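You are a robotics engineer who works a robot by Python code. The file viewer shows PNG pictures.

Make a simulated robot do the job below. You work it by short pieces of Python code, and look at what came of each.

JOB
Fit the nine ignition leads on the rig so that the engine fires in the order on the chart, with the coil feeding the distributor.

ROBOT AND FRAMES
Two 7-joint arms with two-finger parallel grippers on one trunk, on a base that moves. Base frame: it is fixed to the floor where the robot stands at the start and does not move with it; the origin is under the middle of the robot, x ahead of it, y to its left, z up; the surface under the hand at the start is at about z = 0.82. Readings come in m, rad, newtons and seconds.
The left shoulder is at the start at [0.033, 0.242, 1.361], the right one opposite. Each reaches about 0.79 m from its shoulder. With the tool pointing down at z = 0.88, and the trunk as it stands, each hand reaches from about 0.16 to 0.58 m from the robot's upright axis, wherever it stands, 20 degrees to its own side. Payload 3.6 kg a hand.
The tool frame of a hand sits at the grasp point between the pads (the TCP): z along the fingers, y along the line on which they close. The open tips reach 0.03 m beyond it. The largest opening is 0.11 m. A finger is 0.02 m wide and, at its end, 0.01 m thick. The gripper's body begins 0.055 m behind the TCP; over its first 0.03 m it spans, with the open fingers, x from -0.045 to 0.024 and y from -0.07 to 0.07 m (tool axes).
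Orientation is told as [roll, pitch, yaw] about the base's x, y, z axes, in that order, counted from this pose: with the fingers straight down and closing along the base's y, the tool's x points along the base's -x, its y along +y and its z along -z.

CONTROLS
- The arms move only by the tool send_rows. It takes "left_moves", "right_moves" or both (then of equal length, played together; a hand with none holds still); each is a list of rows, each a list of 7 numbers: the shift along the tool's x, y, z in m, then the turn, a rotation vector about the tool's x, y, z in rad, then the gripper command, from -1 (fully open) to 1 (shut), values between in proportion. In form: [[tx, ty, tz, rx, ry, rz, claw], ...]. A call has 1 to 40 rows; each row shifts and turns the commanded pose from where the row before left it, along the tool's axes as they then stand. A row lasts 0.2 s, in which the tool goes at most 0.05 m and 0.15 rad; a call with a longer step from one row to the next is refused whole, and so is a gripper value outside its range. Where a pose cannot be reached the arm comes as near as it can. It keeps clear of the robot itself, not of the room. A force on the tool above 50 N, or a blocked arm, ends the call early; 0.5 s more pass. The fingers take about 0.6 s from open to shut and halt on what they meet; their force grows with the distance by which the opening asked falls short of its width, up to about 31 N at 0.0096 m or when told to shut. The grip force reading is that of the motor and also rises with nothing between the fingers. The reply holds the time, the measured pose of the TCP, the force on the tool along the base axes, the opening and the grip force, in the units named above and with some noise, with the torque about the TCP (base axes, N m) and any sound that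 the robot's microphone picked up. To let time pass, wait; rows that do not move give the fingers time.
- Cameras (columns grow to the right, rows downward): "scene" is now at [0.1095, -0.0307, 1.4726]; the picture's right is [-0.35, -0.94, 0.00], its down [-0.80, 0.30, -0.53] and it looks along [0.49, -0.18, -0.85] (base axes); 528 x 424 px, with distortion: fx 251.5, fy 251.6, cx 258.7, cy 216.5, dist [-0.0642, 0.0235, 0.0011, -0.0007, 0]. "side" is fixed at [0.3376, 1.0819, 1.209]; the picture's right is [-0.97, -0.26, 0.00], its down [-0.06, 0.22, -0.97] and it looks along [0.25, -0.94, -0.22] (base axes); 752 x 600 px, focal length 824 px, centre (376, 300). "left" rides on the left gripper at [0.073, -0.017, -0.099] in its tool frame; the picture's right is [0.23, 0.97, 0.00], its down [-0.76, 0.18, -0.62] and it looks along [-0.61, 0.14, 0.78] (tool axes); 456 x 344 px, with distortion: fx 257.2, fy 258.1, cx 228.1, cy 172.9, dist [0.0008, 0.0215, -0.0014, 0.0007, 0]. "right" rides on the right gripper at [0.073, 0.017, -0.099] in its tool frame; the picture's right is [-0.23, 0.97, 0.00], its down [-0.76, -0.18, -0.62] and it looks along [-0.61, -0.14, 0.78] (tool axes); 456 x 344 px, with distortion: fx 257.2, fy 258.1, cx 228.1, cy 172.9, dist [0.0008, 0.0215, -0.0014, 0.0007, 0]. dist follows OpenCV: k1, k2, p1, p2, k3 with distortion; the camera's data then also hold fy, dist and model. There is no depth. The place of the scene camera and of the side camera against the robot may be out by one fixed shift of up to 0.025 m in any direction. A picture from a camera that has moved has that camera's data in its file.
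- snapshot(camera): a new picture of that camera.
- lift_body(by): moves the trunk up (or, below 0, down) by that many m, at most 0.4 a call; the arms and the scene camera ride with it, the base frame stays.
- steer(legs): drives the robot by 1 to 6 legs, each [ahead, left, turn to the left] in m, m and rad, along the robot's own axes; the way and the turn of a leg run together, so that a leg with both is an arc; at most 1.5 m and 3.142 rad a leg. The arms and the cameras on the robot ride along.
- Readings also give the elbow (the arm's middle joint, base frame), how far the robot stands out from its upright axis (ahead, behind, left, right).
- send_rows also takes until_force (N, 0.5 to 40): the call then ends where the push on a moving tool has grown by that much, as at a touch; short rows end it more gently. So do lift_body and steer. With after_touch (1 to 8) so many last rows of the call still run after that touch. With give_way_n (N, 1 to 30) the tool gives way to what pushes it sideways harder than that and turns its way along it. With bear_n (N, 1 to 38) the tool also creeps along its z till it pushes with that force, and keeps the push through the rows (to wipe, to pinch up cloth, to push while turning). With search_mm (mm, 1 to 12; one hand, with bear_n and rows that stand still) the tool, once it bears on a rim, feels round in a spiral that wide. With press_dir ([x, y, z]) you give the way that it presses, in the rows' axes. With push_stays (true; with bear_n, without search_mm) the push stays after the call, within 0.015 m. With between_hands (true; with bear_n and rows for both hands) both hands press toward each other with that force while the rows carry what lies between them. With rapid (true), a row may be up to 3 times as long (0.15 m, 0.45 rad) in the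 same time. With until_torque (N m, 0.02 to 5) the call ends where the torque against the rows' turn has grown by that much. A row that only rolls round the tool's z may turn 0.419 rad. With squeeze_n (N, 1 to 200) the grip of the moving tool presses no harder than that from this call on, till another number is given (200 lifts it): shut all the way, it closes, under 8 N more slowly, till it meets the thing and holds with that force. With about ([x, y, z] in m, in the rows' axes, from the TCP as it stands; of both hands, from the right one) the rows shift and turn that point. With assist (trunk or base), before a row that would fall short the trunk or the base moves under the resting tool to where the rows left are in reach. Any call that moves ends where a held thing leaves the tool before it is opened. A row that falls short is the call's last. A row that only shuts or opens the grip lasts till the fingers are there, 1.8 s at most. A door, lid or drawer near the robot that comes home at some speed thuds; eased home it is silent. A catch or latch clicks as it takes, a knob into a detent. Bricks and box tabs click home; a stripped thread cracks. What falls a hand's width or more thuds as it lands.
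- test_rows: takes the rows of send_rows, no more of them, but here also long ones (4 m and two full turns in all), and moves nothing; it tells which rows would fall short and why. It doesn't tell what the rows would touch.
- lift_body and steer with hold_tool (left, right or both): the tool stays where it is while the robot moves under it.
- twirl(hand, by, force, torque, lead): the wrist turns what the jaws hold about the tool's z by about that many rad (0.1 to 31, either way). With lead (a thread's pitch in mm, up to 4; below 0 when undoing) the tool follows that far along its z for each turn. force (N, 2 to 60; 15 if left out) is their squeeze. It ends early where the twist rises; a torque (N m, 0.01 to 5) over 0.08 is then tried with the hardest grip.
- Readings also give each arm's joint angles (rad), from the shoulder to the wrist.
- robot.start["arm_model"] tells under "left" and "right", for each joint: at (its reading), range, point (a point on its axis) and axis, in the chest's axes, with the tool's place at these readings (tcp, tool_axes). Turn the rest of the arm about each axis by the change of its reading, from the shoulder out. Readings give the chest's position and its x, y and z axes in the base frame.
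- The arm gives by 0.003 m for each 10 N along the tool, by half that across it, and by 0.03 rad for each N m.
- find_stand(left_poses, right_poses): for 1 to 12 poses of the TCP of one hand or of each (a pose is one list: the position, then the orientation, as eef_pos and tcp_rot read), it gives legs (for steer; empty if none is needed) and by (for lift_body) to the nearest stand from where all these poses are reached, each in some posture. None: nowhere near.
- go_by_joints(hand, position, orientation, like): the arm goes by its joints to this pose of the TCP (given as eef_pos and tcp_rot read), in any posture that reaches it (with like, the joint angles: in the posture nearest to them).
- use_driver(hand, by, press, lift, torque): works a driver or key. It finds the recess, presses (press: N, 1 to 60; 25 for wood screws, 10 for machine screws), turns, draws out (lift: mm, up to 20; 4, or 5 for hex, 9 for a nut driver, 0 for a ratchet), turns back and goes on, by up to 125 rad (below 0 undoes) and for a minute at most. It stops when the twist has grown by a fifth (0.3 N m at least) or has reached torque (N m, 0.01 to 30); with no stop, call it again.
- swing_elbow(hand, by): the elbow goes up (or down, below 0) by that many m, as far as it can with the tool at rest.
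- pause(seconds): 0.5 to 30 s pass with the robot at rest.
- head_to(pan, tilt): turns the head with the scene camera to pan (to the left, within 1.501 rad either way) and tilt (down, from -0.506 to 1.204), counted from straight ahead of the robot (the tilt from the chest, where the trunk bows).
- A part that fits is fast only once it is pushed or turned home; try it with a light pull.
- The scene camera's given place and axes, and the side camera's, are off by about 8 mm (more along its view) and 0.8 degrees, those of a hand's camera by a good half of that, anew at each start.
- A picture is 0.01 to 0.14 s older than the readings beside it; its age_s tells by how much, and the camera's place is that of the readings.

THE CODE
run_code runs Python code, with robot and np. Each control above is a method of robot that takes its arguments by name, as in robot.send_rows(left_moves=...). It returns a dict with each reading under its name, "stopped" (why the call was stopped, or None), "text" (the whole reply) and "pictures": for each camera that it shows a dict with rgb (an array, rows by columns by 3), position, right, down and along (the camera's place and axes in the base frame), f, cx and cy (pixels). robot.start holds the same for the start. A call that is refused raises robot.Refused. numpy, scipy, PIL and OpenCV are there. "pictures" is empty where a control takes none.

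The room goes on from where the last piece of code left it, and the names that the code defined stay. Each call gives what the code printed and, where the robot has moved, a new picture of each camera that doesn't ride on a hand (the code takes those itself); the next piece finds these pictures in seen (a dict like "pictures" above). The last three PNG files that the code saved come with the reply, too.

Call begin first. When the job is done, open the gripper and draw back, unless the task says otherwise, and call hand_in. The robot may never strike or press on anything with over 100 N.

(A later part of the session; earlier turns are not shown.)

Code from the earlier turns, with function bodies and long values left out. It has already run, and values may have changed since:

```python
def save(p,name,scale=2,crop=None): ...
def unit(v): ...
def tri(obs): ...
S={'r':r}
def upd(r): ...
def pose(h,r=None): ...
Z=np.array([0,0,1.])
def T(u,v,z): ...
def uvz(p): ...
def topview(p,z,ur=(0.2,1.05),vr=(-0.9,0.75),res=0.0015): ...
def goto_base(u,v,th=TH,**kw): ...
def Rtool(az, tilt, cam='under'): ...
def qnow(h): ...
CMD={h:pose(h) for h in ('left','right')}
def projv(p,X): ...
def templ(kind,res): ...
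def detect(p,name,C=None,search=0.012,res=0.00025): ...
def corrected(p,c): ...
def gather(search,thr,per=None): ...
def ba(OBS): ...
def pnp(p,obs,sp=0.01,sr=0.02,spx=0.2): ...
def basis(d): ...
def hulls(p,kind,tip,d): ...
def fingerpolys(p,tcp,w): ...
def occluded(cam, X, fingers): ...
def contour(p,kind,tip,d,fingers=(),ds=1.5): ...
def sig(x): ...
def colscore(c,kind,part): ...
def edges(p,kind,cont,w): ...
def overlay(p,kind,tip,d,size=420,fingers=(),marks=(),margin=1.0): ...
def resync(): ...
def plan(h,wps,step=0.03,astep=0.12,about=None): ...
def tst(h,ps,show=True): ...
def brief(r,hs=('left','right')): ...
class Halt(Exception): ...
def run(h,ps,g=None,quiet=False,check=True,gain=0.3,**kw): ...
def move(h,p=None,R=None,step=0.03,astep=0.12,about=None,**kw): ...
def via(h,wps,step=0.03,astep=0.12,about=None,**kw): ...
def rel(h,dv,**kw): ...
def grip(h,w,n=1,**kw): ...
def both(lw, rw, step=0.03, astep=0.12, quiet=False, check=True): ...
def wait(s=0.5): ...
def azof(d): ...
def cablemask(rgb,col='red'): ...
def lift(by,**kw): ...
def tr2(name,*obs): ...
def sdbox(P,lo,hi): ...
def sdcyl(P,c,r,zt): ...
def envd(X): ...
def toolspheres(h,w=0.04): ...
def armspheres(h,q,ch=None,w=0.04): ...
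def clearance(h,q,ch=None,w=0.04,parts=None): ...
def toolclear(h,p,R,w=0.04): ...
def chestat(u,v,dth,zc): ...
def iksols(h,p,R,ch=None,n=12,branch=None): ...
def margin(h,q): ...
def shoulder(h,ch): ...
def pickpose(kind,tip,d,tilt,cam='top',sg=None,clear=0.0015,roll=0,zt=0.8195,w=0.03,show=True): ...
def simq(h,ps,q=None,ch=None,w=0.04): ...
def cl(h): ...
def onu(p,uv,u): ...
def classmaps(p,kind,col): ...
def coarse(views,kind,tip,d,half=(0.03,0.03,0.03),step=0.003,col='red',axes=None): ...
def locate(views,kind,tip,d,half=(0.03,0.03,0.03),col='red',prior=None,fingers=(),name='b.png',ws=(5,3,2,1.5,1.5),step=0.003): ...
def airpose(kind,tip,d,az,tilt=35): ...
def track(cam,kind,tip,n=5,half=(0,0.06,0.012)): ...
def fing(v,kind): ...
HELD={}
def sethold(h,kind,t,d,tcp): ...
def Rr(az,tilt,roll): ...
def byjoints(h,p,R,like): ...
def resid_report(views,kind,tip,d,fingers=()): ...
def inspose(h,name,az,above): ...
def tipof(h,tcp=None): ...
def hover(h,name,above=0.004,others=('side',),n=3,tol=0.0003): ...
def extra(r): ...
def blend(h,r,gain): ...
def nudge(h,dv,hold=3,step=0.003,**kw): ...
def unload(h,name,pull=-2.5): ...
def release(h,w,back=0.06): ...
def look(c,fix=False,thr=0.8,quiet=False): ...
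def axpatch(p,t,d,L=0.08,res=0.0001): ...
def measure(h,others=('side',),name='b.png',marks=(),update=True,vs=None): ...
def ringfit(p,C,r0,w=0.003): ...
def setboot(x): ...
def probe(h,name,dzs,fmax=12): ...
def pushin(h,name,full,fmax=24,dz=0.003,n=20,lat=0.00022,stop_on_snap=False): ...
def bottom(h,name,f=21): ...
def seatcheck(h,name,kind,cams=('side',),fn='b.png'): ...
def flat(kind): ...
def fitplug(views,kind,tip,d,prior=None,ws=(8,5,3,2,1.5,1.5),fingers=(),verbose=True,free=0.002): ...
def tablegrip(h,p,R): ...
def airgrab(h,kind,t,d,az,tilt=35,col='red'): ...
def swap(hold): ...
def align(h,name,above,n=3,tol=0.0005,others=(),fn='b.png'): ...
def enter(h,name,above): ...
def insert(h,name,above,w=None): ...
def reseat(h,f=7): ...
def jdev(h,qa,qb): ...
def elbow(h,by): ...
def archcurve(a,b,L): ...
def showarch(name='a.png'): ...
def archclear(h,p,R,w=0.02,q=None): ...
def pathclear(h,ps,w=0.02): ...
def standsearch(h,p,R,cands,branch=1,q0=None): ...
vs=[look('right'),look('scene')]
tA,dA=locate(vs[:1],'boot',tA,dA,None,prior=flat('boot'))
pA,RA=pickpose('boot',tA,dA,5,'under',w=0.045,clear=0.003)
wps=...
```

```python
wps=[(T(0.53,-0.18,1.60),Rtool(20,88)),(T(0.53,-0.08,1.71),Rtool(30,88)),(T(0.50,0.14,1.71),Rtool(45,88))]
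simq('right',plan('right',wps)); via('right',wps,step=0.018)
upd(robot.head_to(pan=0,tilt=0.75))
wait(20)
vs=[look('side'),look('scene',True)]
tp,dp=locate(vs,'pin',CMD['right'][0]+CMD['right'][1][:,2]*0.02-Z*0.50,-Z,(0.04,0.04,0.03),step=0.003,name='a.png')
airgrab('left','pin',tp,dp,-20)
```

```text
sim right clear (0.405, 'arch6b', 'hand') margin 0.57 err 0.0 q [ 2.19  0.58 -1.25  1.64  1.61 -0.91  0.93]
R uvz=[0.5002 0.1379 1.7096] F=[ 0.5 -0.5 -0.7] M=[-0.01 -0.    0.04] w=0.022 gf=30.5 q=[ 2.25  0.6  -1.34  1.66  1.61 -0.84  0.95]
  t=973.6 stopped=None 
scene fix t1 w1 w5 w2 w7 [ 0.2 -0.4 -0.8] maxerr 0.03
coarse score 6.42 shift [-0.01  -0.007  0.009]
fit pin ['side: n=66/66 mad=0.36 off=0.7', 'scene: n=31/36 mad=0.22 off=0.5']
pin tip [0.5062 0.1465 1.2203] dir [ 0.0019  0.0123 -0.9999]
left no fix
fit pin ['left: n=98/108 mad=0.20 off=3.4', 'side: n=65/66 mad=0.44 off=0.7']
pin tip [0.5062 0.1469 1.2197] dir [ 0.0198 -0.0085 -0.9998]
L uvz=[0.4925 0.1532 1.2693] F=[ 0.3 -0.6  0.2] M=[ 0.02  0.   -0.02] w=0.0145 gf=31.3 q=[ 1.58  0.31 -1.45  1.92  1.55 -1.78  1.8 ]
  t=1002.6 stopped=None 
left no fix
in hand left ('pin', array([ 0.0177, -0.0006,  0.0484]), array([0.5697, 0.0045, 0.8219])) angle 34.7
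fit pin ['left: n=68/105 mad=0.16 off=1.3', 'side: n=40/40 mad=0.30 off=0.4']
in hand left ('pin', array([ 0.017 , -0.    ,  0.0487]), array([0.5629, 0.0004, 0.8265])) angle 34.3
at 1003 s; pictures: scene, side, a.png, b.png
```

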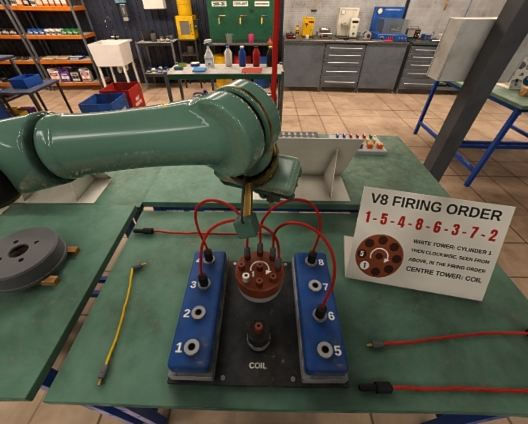

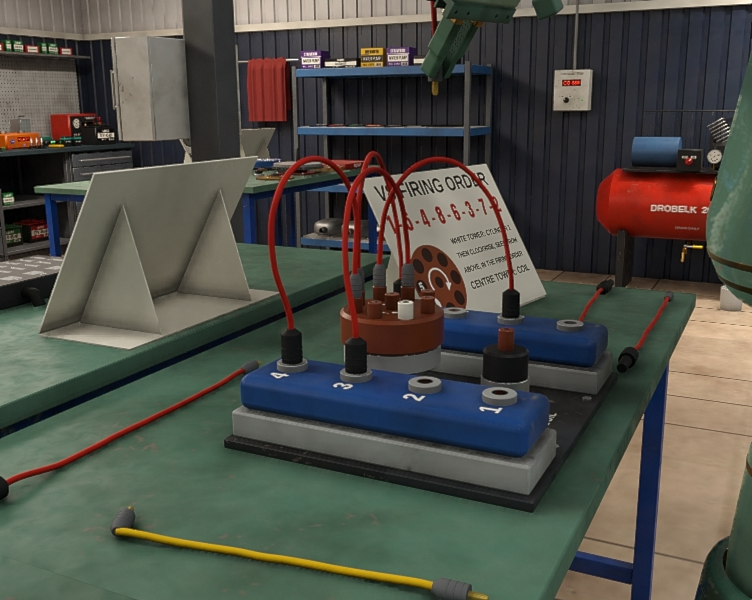

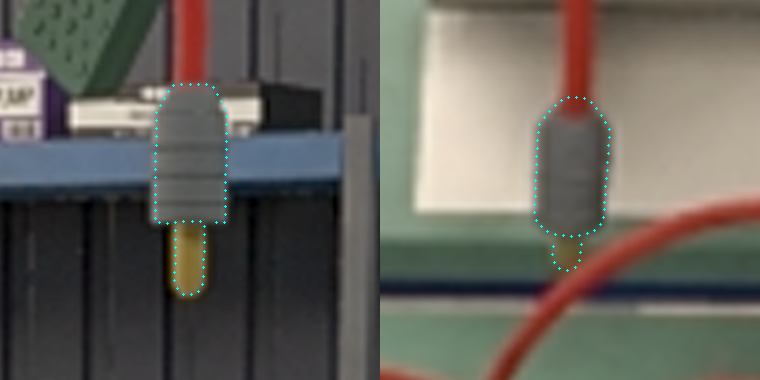

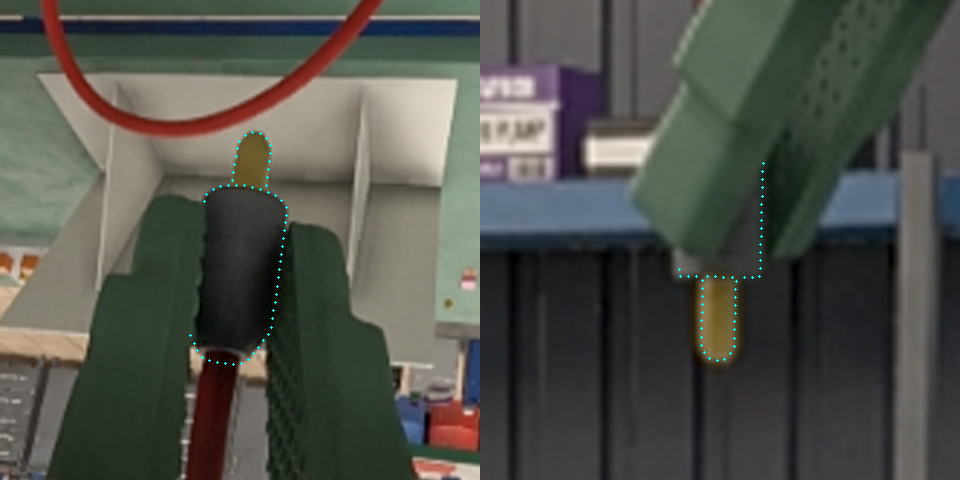

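```python
def swap(hold,ro=0,dz=0.125):
    sg=1 if hold=='left' else -1; oth='right' if hold=='left' else 'left'
    def W(u,v,z,az,tl,r_): return (T(u,0.1675+sg*(v-0.1675),z+dz),Rr(sg*az,tl,sg*r_))
    hw=[W(0.52,0.30,1.20,-15,60,25),W(0.54,0.29,1.38,-15,80,105),W(0.595,0.16,1.55,-20,90,180)]
    ow=[W(0.54,0.04,1.42,45,70,205+ro),W(0.55,0,1.27,45,55,235+ro),W(0.53,0.08,1.175,45,50,265+ro)]
    both(*((hw,ow) if hold=='left' else (ow,hw)),step=0.02,astep=0.1)
    c1=look('scene'); save(c1,'a.png',1.3)
    grip(oth,0.07,3,quiet=True); HELD.pop(oth,None)
    rel(oth,-CMD[oth][1][:,2]*0.07+T(0.0,-0.05*sg,0),step=0.02,quiet=True)
    via(oth,[W(0.46,-0.12,1.17,30,35,300 if ro==0 else 45),W(0.46,-0.14,1.15,25,35,360)])
swap('left',-180,0.15)
wait(22)
vs=[look('side'),look('scene',True)]
tb,db=locate(vs,'boot',CMD['left'][0]-CMD['left'][1][:,2]*0.06-Z*0.495,-Z,(0.04,0.04,0.03),step=0.004)
```

```text
L uvz=[0.5944 0.1598 1.6996] F=[-0.6  0.1 -1. ] M=[-0.   -0.03  0.03] w=0.0145 gf=31.3 q=[ 2.24  0.26 -1.46  1.36  1.17 -1.11 -1.74]
R uvz=[0.5309 0.0786 1.3256] F=[ 1.  -0.4  1.1] M=[ 0.1   0.03 -0.06] w=0.022 gf=31.3 q=[ 1.92  0.81 -1.78  2.01  1.53 -0.83  2.32]
  t=1011.2 stopped=None 
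R uvz=[ 0.4609 -0.1395  1.3002] F=[ 0.5 -0.5  0.3] M=[ 0.03 -0.   -0.01] w=0.0702 gf=0.0 q=[ 1.94  1.39 -1.72  2.2   1.87 -1.33  0.8 ]
  t=1017.8 stopped=None 
scene fix t1 w1 w5 w2 w7 [ 0.2 -0.4 -0.8] maxerr 0.02
coarse score 2.97 shift [0.004 0.016 0.018]
fit boot ['side: n=40/112 mad=0.37 off=0.3', 'scene: n=44/58 mad=0.61 off=-1.4']
boot tip [0.5408 0.198  1.2231] dir [ 0.0657  0.042  -0.997 ]
at 1041 s; pictures: scene, side, a.png, b.png
```

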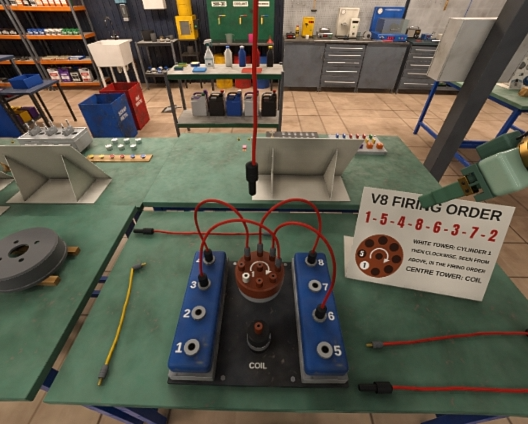

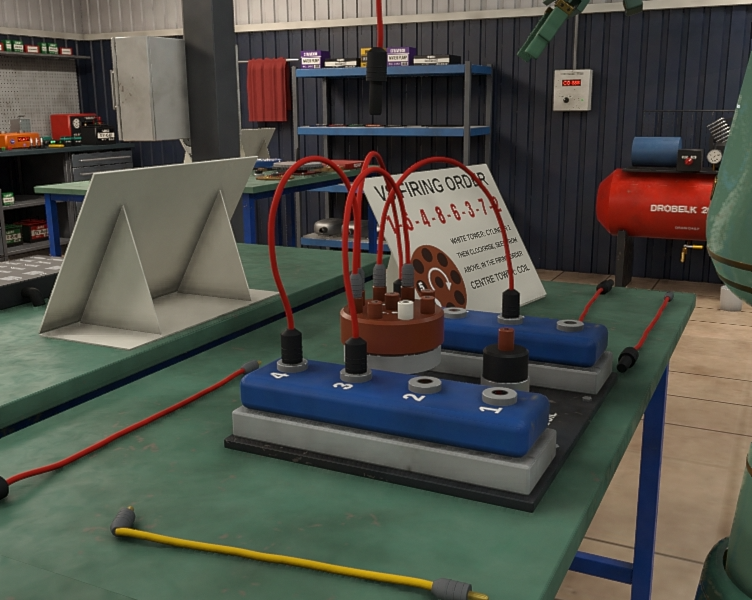

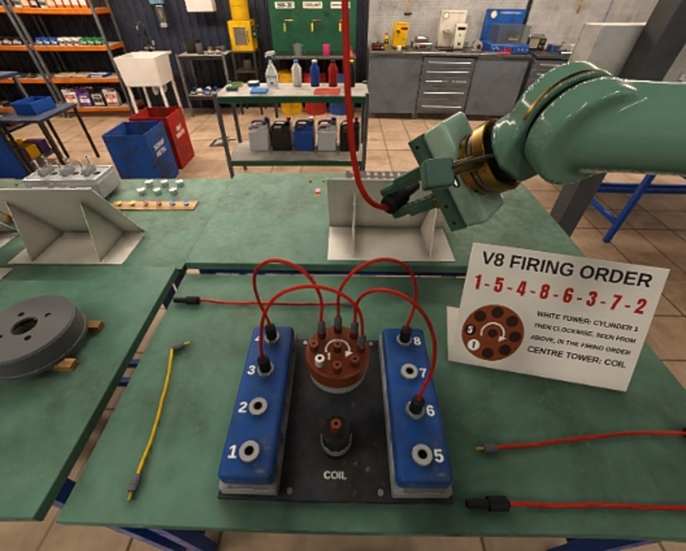

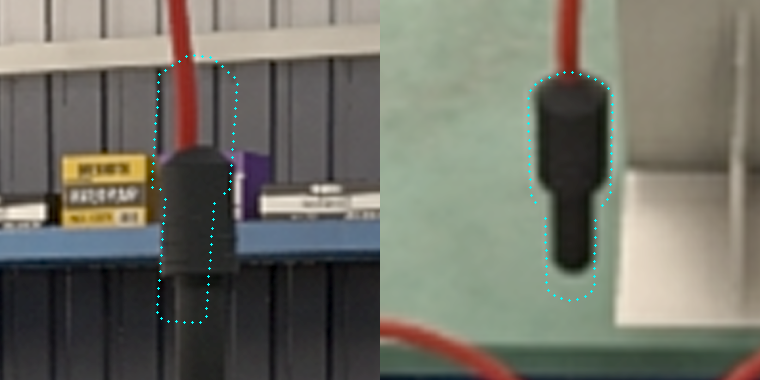

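```python
import inspect
wait(3)
s=look('side'); c=look('scene',True)
save(s,'a.png',1.3); save(c,'b.png',1.6)
p=tri([(s,(376,115)),(c,(253,195))]); print(p, uvz(p[0] if isinstance(p,tuple) else p))
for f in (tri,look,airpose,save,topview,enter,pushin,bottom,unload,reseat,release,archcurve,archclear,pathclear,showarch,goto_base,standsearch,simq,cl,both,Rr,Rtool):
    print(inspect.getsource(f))
```

```text
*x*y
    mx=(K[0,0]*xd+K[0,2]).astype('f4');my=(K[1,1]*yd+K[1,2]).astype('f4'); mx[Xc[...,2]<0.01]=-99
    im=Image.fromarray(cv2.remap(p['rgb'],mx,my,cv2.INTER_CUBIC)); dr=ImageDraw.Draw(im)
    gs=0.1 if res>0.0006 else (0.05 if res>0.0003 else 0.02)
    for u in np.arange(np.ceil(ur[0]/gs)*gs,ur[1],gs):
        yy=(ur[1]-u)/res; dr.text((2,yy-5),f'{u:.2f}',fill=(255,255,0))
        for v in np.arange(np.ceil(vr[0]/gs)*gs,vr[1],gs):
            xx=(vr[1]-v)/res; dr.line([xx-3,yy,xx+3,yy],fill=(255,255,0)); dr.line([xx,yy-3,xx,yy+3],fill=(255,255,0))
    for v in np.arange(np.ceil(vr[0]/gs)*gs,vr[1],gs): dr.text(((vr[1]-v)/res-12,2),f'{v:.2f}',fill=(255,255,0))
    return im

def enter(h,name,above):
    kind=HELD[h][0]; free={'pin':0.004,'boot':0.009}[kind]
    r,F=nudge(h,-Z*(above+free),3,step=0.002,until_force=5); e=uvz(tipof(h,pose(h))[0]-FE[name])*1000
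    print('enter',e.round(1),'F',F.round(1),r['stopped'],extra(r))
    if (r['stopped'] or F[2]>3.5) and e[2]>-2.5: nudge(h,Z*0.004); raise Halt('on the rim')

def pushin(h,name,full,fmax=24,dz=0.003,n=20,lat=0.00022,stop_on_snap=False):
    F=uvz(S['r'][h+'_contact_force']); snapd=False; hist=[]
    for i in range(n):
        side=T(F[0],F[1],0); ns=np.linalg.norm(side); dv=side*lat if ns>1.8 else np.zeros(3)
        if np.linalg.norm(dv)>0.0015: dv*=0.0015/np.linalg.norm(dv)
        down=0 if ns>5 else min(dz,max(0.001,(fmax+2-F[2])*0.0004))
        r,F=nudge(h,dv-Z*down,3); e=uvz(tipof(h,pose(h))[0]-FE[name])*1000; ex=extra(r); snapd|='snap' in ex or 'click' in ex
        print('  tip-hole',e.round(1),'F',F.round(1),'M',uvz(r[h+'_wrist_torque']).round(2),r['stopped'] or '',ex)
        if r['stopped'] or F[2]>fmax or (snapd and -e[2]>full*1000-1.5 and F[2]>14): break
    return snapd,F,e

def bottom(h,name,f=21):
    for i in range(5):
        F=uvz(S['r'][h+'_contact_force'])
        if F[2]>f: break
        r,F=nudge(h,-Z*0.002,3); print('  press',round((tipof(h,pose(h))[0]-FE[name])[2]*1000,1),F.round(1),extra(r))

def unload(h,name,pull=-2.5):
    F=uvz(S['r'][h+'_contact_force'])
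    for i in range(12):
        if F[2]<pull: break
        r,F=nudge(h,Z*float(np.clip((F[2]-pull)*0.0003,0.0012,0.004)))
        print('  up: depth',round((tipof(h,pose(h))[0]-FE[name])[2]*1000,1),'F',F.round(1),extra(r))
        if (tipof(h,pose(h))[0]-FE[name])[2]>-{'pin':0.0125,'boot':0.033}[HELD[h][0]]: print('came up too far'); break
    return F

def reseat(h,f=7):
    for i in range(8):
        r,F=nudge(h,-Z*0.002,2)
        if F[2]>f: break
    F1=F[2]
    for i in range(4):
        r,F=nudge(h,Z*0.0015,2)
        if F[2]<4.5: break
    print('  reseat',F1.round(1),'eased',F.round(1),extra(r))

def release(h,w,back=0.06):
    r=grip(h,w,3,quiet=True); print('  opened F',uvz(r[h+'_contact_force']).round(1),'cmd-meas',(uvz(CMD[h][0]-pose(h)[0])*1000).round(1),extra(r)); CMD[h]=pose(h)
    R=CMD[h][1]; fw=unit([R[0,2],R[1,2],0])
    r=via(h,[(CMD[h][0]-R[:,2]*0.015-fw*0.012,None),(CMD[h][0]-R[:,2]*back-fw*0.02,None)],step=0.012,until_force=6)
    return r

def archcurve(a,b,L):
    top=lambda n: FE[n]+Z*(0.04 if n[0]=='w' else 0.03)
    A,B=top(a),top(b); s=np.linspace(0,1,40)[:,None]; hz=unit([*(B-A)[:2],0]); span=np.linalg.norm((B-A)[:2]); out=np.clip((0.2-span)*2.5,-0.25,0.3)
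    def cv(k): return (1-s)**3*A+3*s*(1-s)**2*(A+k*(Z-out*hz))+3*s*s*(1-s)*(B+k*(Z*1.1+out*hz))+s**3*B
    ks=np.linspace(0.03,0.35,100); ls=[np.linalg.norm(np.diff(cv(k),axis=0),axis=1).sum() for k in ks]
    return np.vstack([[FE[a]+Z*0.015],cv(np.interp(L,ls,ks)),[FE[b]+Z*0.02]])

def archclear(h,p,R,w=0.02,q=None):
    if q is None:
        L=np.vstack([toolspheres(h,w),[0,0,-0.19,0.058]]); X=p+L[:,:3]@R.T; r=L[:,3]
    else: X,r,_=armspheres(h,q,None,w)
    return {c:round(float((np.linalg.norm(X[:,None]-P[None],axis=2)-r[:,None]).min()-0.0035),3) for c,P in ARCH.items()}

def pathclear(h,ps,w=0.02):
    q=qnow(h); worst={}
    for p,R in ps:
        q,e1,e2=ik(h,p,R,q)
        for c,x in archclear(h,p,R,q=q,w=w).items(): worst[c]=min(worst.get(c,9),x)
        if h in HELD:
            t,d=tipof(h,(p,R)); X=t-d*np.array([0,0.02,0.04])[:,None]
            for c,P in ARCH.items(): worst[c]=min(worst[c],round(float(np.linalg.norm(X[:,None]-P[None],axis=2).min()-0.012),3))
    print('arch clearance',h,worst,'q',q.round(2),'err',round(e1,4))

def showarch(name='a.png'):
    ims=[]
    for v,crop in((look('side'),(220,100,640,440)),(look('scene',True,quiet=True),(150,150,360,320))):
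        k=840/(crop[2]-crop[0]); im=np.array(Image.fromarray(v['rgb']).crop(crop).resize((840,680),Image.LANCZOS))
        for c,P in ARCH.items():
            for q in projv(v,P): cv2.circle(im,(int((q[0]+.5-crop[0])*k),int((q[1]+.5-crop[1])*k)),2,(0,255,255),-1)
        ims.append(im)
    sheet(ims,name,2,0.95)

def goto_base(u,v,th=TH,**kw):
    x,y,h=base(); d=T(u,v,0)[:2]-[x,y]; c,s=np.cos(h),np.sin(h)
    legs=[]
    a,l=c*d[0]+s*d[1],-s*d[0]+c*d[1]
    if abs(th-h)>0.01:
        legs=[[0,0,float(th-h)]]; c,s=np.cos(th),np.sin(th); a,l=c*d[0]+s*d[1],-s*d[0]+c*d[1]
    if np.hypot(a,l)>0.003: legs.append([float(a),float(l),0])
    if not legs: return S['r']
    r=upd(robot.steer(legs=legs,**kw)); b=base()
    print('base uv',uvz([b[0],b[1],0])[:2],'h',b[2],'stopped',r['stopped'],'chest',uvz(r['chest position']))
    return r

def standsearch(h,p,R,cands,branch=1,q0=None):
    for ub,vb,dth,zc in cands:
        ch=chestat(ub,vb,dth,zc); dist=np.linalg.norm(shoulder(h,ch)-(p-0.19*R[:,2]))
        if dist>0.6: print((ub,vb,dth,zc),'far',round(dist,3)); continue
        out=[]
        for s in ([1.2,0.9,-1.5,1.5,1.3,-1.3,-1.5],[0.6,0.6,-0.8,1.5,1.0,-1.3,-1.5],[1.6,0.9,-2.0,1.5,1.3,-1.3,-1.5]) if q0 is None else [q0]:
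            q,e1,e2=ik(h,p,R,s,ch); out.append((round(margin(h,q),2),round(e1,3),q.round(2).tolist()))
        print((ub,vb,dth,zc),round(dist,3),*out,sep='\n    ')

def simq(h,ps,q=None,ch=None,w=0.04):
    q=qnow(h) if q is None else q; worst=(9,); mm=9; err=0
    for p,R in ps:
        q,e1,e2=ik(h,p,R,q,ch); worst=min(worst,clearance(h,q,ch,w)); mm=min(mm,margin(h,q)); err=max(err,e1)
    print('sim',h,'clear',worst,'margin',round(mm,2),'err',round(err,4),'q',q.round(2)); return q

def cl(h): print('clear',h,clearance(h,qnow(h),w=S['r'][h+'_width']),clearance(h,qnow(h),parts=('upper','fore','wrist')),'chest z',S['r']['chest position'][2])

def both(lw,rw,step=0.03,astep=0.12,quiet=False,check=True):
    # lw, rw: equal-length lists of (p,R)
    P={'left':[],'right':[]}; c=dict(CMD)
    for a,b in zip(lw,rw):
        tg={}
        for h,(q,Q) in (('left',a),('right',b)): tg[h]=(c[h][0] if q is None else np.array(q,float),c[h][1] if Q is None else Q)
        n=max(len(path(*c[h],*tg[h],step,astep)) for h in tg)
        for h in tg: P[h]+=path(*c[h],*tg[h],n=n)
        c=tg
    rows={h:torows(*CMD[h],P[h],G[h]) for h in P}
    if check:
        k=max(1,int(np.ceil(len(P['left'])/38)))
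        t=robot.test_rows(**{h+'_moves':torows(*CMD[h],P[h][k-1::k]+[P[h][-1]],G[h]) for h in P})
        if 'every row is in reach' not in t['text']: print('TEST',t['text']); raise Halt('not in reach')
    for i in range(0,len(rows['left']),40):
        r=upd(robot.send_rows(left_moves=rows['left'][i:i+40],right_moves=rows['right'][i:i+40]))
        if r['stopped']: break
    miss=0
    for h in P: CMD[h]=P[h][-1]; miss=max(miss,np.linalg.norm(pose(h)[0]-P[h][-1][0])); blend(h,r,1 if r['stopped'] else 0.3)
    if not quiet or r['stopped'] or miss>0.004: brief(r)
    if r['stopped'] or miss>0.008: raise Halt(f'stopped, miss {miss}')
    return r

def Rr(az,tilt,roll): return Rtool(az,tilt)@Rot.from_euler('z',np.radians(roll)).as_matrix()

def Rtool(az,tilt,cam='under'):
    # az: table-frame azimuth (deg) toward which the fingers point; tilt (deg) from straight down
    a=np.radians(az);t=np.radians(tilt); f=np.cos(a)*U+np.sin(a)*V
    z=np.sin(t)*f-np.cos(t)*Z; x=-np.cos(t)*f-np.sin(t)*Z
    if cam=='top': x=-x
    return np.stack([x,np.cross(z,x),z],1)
at 1048 s; pictures: scene, side, a.png, b.png
```

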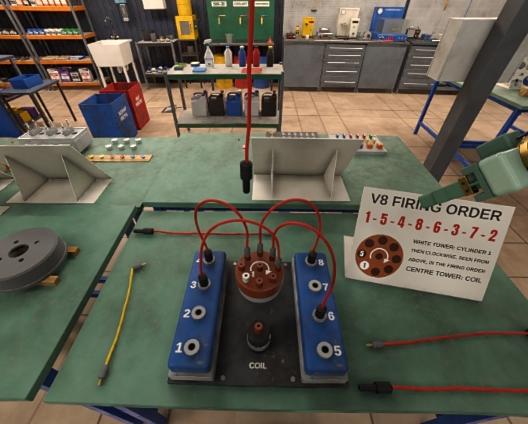

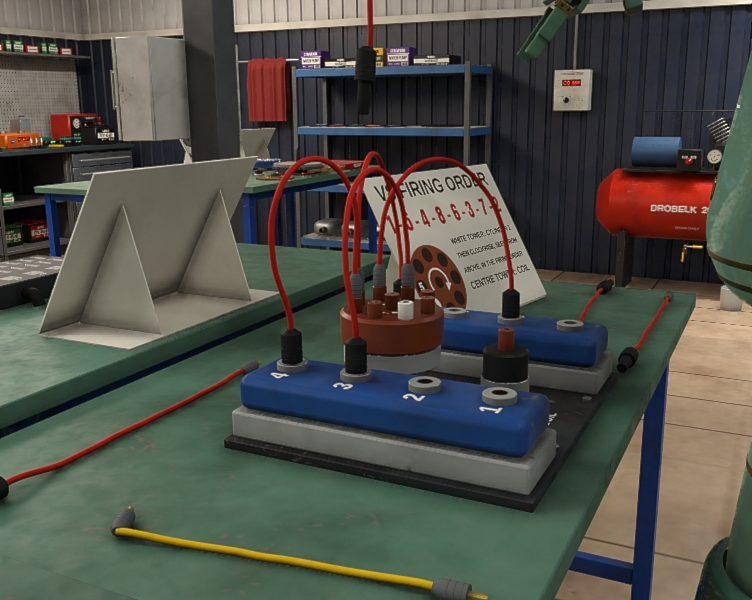

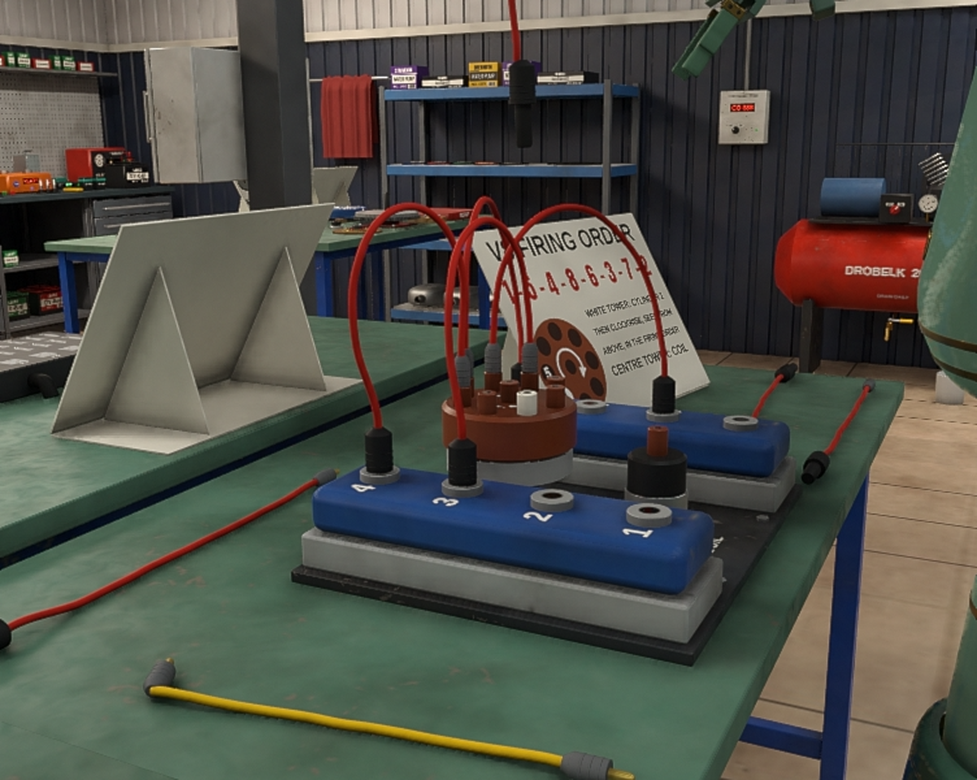

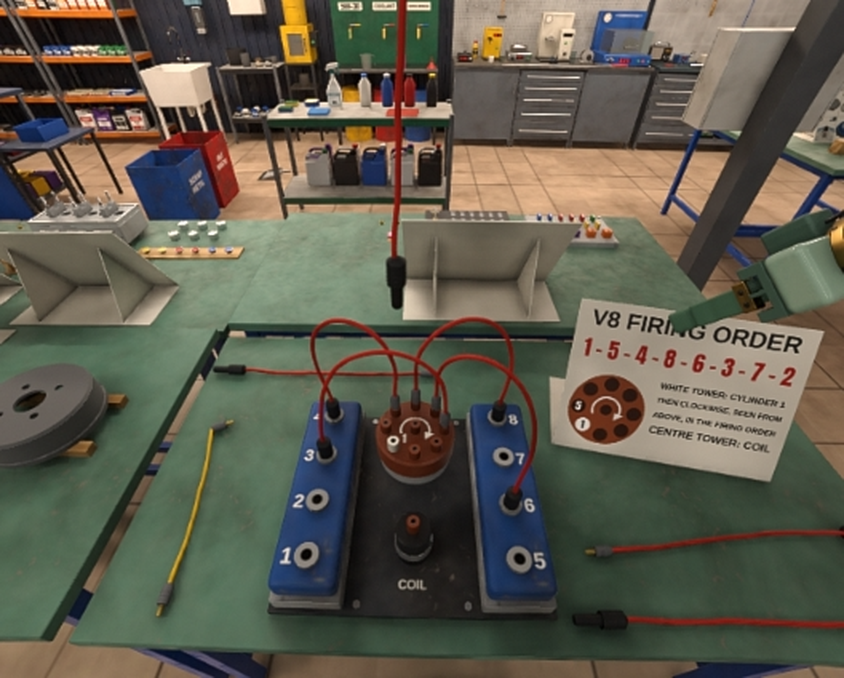

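```python
move('left',T(0.555,0.15,1.715),None,step=0.003)
wait(20)
s=look('side'); c=look('scene',True)
save(s,'a.png',1.3); save(c,'b.png',1.6)
```

```text
L uvz=[0.5553 0.15   1.7143] F=[ 0.4  0.1 -1.2] M=[-0.01 -0.   -0.03] w=0.0145 gf=31.2 q=[ 2.3   0.27 -1.44  1.44  1.24 -1.22 -1.66]
  t=1055.3 stopped=None 
scene fix t1 w1 w5 w2 w7 [ 0.1 -0.4 -0.7] maxerr 0.03
at 1076 s; pictures: scene, side, a.png, b.png
```

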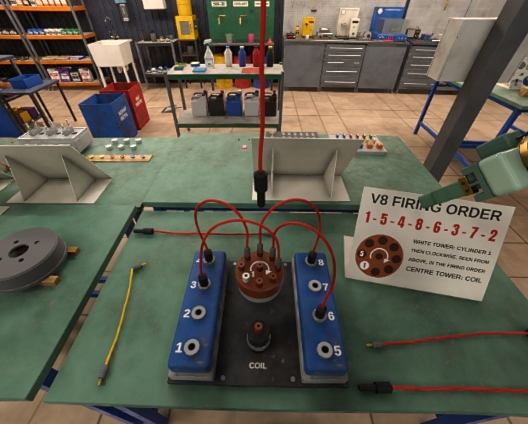

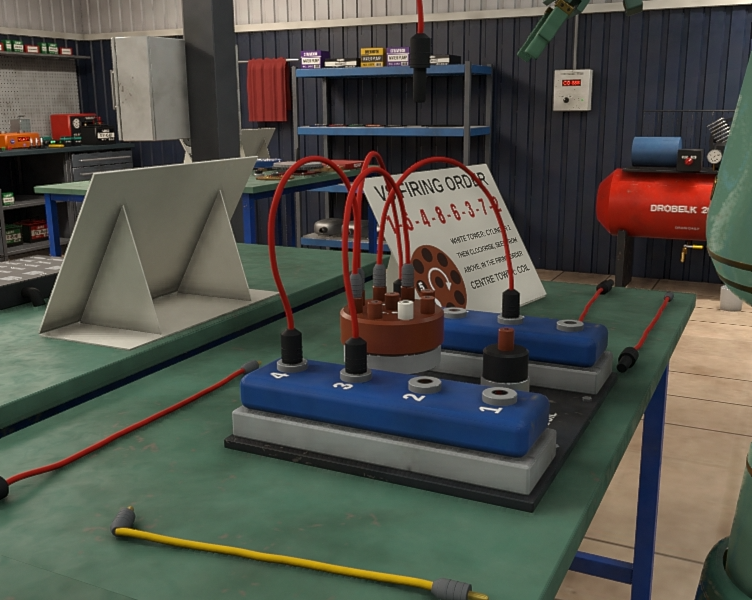

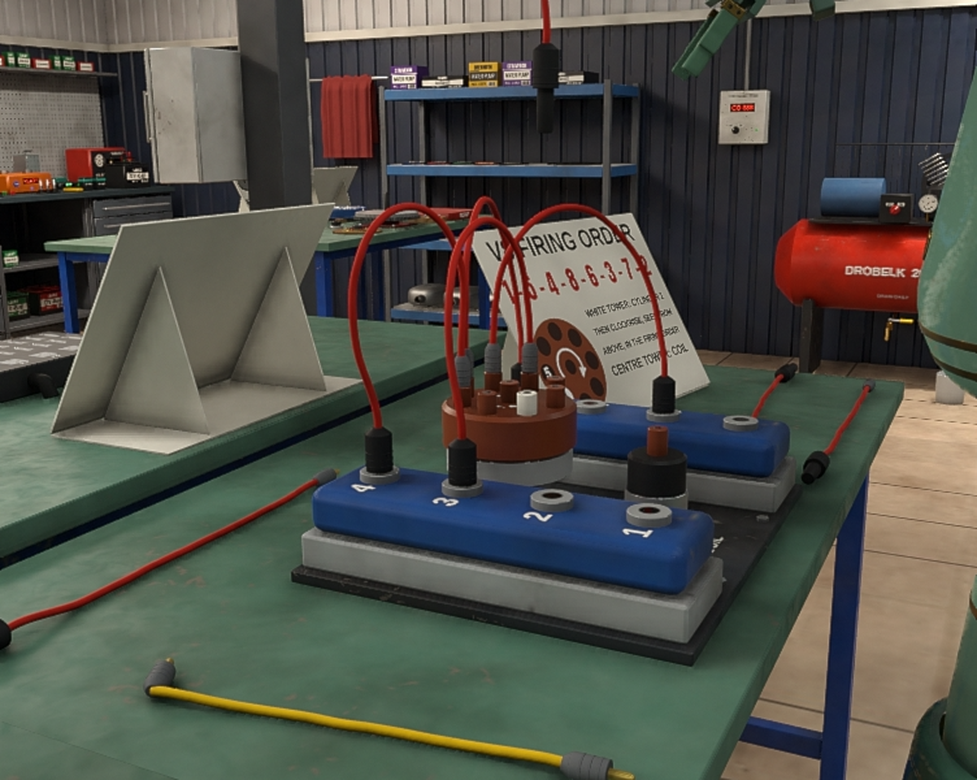

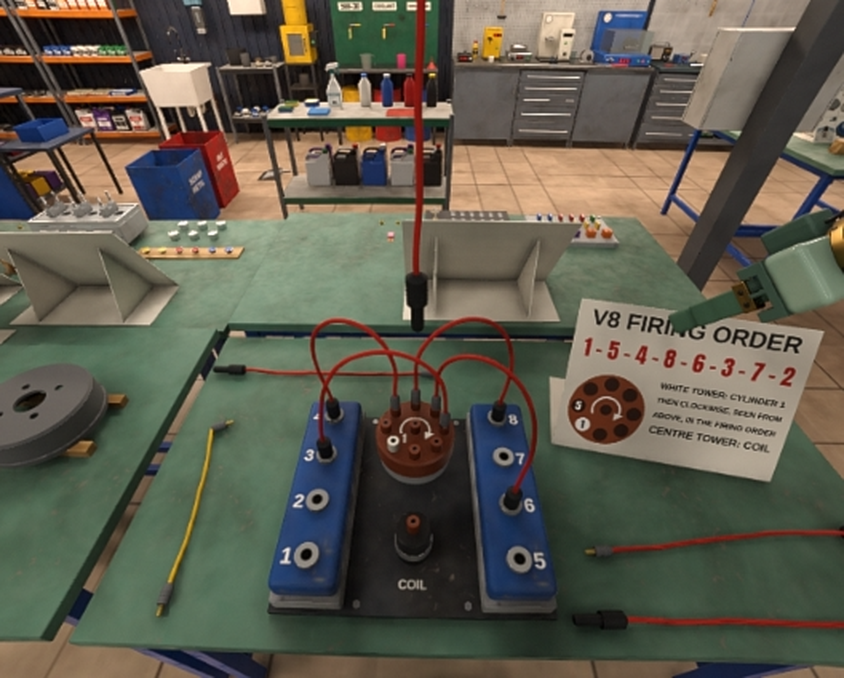

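```python
wait(8)
s=look('side'); c=look('scene',True)
X,e=tri([(s,(419,102)),(c,(261,206))]); print(uvz(X),e)
tb,db=locate([s,c],'boot',X,-Z,(0.02,0.02,0.01))
pa,Ra=airpose('boot',tb,db,25); fw=unit([Ra[0,2],Ra[1,2],0])
ps=plan('right',[(pa-fw*0.06+T(0,-0.07,0.02),Ra),(pa-fw*0.048,Ra),(pa,Ra)])
simq('right',ps); pathclear('right',ps,0.06)
```

```text
scene fix t1 w1 w5 w2 w7 [ 0.1 -0.4 -0.8] maxerr 0.02
[0.5195 0.1645 1.2103] [1.0, 1.0]
coarse score 4.4 shift [-0.002  0.001 -0.001]
fit boot ['side: n=85/110 mad=0.22 off=0.1', 'scene: n=54/57 mad=0.11 off=-0.6']
boot tip [0.5209 0.1647 1.2112] dir [ 0.0391 -0.0222 -0.999 ]
sim right clear (0.138, 'arch3b', 'hand') margin 0.21 err 0.0 q [ 1.88  0.39 -1.74  1.92  1.59 -1.4   1.61]
arch clearance right {4: 0.175, 8: 0.163, 6: 0.146, 3: 0.155} q [ 1.88  0.39 -1.74  1.92  1.59 -1.4   1.61] err 0.0
at 1084 s; pictures: scene, side, b.png
```

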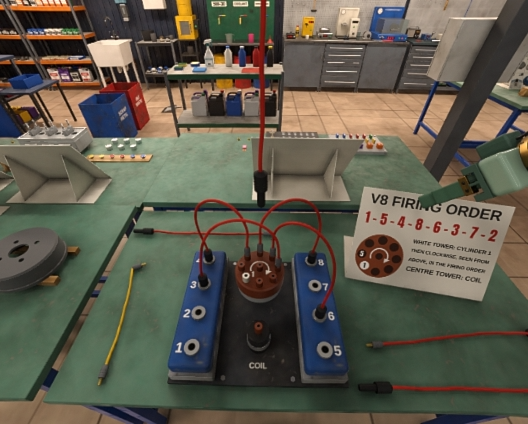

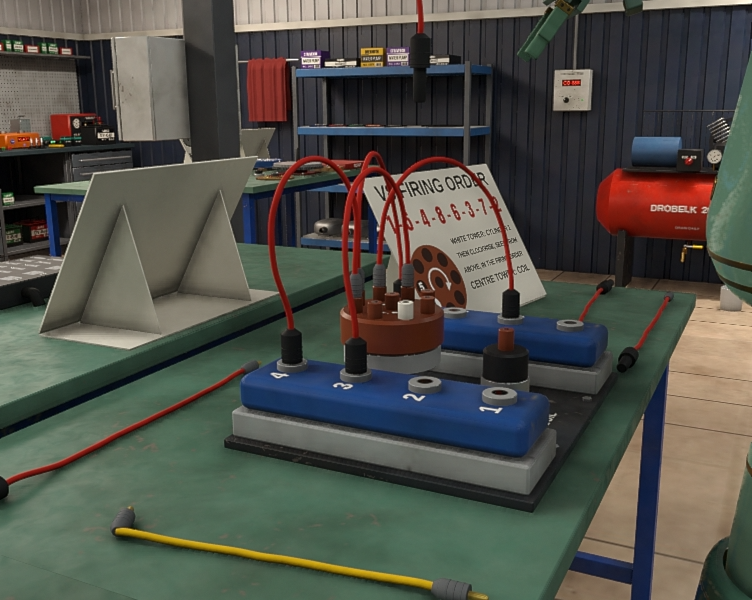

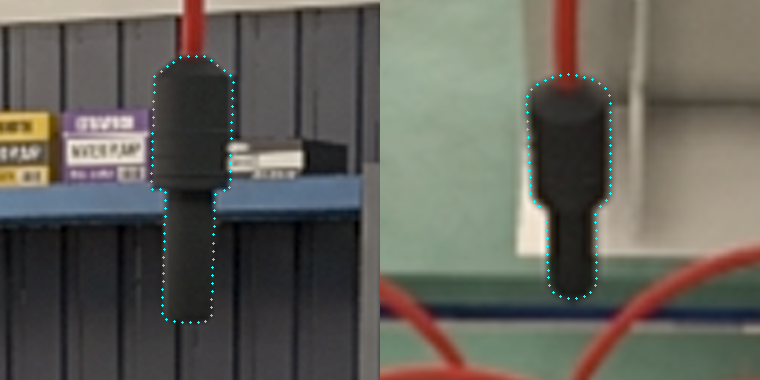

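```python
airgrab('right','boot',tb,db,25); print(HELD, S['r']['right_width'])
for az in (45,60,75,90,105):
    p,R=inspose('right','w7',az,-0.04)
    print(az,uvz(p),archclear('right',p,R,0.03))
    q=qnow('right'); simq('right',plan('right',[(p+Z*0.25,R),(p,R)]))
for az in (-45,-30,-15,0,15):
    p,R=inspose('left','t7',az,-0.016)
    print(az,uvz(p),archclear('left',p,R,0.02))
```

```text
right no fix
fit boot ['right: n=156/163 mad=0.22 off=-0.7', 'side: n=73/111 mad=0.40 off=1.2']
boot tip [0.5191 0.1666 1.2109] dir [ 0.0331 -0.0165 -0.9993]
right no fix
fit boot ['right: n=153/162 mad=0.22 off=-1.1', 'side: n=74/111 mad=0.34 off=1.2']
boot tip [0.519  0.1665 1.2109] dir [ 0.03   -0.0187 -0.9994]
R uvz=[0.5067 0.1635 1.2861] F=[-0.3  0.3 -0.1] M=[-0.01  0.03  0.  ] w=0.0223 gf=30.3 q=[ 1.94  0.37 -1.8   1.92  1.6  -1.34  1.62]
  t=1096.1 stopped=None 
right no fix
in hand right ('boot', array([0.0339, 0.0002, 0.0685]), array([0.576 , 0.0047, 0.8175])) angle 35.2
fit boot ['right: n=160/169 mad=0.32 off=-0.7', 'side: n=55/92 mad=0.22 off=0.1']
in hand right ('boot', array([0.0332, 0.0007, 0.0683]), array([0.5726, 0.0043, 0.8198])) angle 34.9
{'left': ('pin', array([ 0.017 , -0.    ,  0.0487]), array([0.5629, 0.0004, 0.8265])), 'right': ('boot', array([0.0332, 0.0007, 0.0683]), array([0.5726, 0.0043, 0.8198]))} 0.0223
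45 [0.521  0.0038 0.9498] {4: 0.193, 8: 0.076, 6: -0.004, 3: 0.108}
sim right clear (-0.023, 'arch6a', 'hand') margin 0.5 err 0.0 q [ 1.14  0.7  -1.87  1.52  1.02 -0.47  0.56]
60 [0.5235 0.002  0.9498] {4: 0.206, 8: 0.062, 6: 0.004, 3: 0.114}
sim right clear (-0.009, 'arch6a', 'hand') margin 0.53 err 0.0001 q [ 1.11  0.7  -1.78  1.4   1.64 -0.49 -0.3 ]
75 [0.5264 0.0009 0.9498] {4: 0.209, 8: 0.047, 6: 0.016, 3: 0.119}
sim right clear (0.001, 'arch6a', 'hand') margin 0.55 err 0.0001 q [ 1.04  0.66 -1.62  1.25  2.02 -0.74 -0.83]
90 [0.5295 0.0006 0.9498] {4: 0.2, 8: 0.032, 6: 0.031, 3: 0.114}
sim right clear (0.011, 'arch8a', 'hand') margin 0.49 err 0.0 q [ 1.03  0.57 -1.54  1.06  2.23 -1.02 -1.13]
105 [0.5326 0.0012 0.9498] {4: 0.186, 8: 0.018, 6: 0.046, 3: 0.108}
sim right clear (-0.002, 'arch8a', 'hand') margin 0.33 err 0.0001 q [ 1.04  0.45 -1.49  0.82  2.35 -1.31 -1.36]
-45 [0.5118 0.1416 1.0036] {4: 0.042, 8: 0.062, 6: 0.064, 3: 0.026}
-30 [0.5097 0.1389 1.0036] {4: 0.057, 8: 0.076, 6: 0.053, 3: 0.035}
-15 [0.5083 0.1357 1.0036] {4: 0.072, 8: 0.09, 6: 0.039, 3: 0.044}
0 [0.5079 0.1322 1.0036] {4: 0.087, 8: 0.096, 6: 0.027, 3: 0.045}
15 [0.5083 0.1287 1.0036] {4: 0.098, 8: 0.101, 6: 0.02, 3: 0.04}
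at 1097 s; pictures: scene, side, b.png
```

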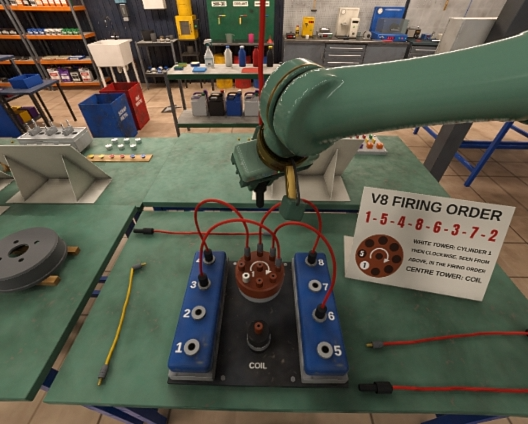

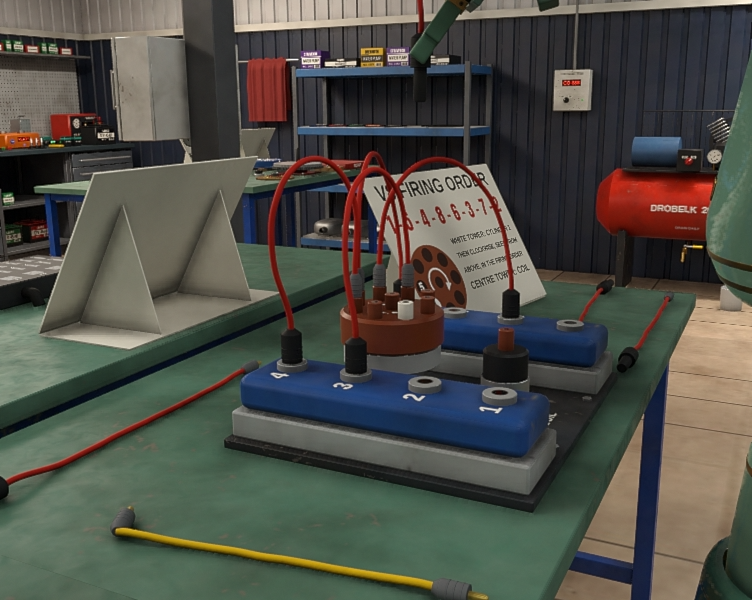

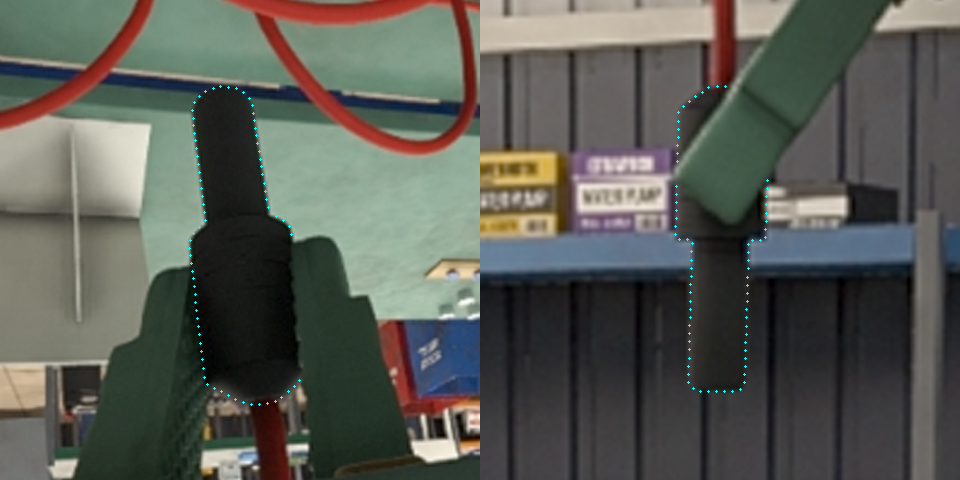

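```python
ph,Rh=inspose('right','w7',88,0.03)
p1,R1=inspose('right','w7',60,0.29); p1=p1+T(0,-0.01,0)
p2,R2=inspose('right','w7',88,0.15); p2=p2+T(0.005,-0.02,0)
rw=[(p1,R1),(p2,R2),(ph,Rh)]
lw=[(T(0.57,0.18,1.62),Rr(-20,85,150)),(T(0.57,0.20,1.46),Rr(-20,80,115)),(T(0.55,0.19,1.31),Rr(-20,70,80))]
for h,w in (('right',rw),('left',lw)):
    ps=plan(h,w); simq(h,ps); pathclear(h,ps,0.025)
for (a,A),(b,B) in zip(lw,rw):
    ta,da=tipof('left',(a,A)); tb_,db_=tipof('right',(b,B))
    print(uvz(ta-da*0.046),uvz(da),uvz(tb_-db_*0.08),np.linalg.norm(ta-da*0.046-(tb_-db_*0.08)))
ta,da=tipof('left',pose('left')); tb_,db_=tipof('right',pose('right')); print('now',np.linalg.norm(ta-da*0.046-(tb_-db_*0.08)))
```

```text
sim right clear (0.013, 'arch8a', 'hand') margin 0.54 err 0.0001 q [ 1.16  0.7  -1.58  1.32  2.19 -1.03 -0.9 ]
arch clearance right {4: 0.115, 8: 0.045, 6: 0.035, 3: 0.075} q [ 1.16  0.7  -1.58  1.32  2.19 -1.03 -0.9 ] err 0.0
sim left clear (0.117, 'arch3b', 'hand') margin 0.45 err 0.0 q [ 1.41  0.51 -1.43  2.07  0.73 -1.5   0.35]
arch clearance left {4: 0.129, 8: 0.145, 6: 0.171, 3: 0.141} q [ 1.41  0.51 -1.43  2.07  0.73 -1.5   0.35] err 0.0
[0.5778 0.1724 1.6113] [ 0.9098 -0.032   0.4139] [0.5291 0.0025 1.2848] 0.37132843147004696
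[0.5765 0.189  1.4544] [0.9782 0.1867 0.0912] [ 0.5341 -0.0075  1.1448] 0.36915423793422625
[0.5569 0.1781 1.3078] [ 0.8882  0.2668 -0.3741] [0.5291 0.0125 1.0248] 0.329053118804204
now 0.4179540418777443
at 1097 s; pictures: none, as the robot has not moved
```

```python
both(lw[:2],rw[:2],step=0.02,astep=0.1)
save(look('side'),'a.png',1.2)
both(lw[2:],rw[2:],step=0.015,astep=0.08)
align('right','w7',0.03,others=())
```

```text
L uvz=[0.5698 0.2019 1.459 ] F=[ 0.8  0.8 -1. ] M=[-0.    0.01 -0.02] w=0.0145 gf=30.9 q=[ 1.77  0.53 -1.43  1.99  0.88 -1.39 -0.28]
R uvz=[ 0.5338 -0.0199  1.1393] F=[ 0.1 -0.8  0.2] M=[-0.02 -0.04  0.  ] w=0.0223 gf=30.6 q=[ 1.39  0.83 -1.55  1.5   2.3  -1.24 -0.69]
  t=1101.3 stopped=None 
L uvz=[0.55   0.1904 1.3108] F=[-0.3  1.2 -0.8] M=[ 0.01 -0.02  0.02] w=0.0145 gf=30.4 q=[ 1.39  0.5  -1.4   2.07  0.74 -1.52  0.34]
R uvz=[0.5308 0.0001 1.0202] F=[-0.3 -1.  -0.7] M=[-0.02 -0.   -0.02] w=0.0223 gf=30.7 q=[ 1.15  0.7  -1.55  1.32  2.17 -1.05 -0.89]
  t=1104.0 stopped=None 
right fix w1 w2 w7 [-0.4  0.1 -0.4] maxerr 0.05
 -> err mm [-0.4  -0.03 -0.17] tilt 0.05
at 1104 s; pictures: scene, side, a.png, b.png
```

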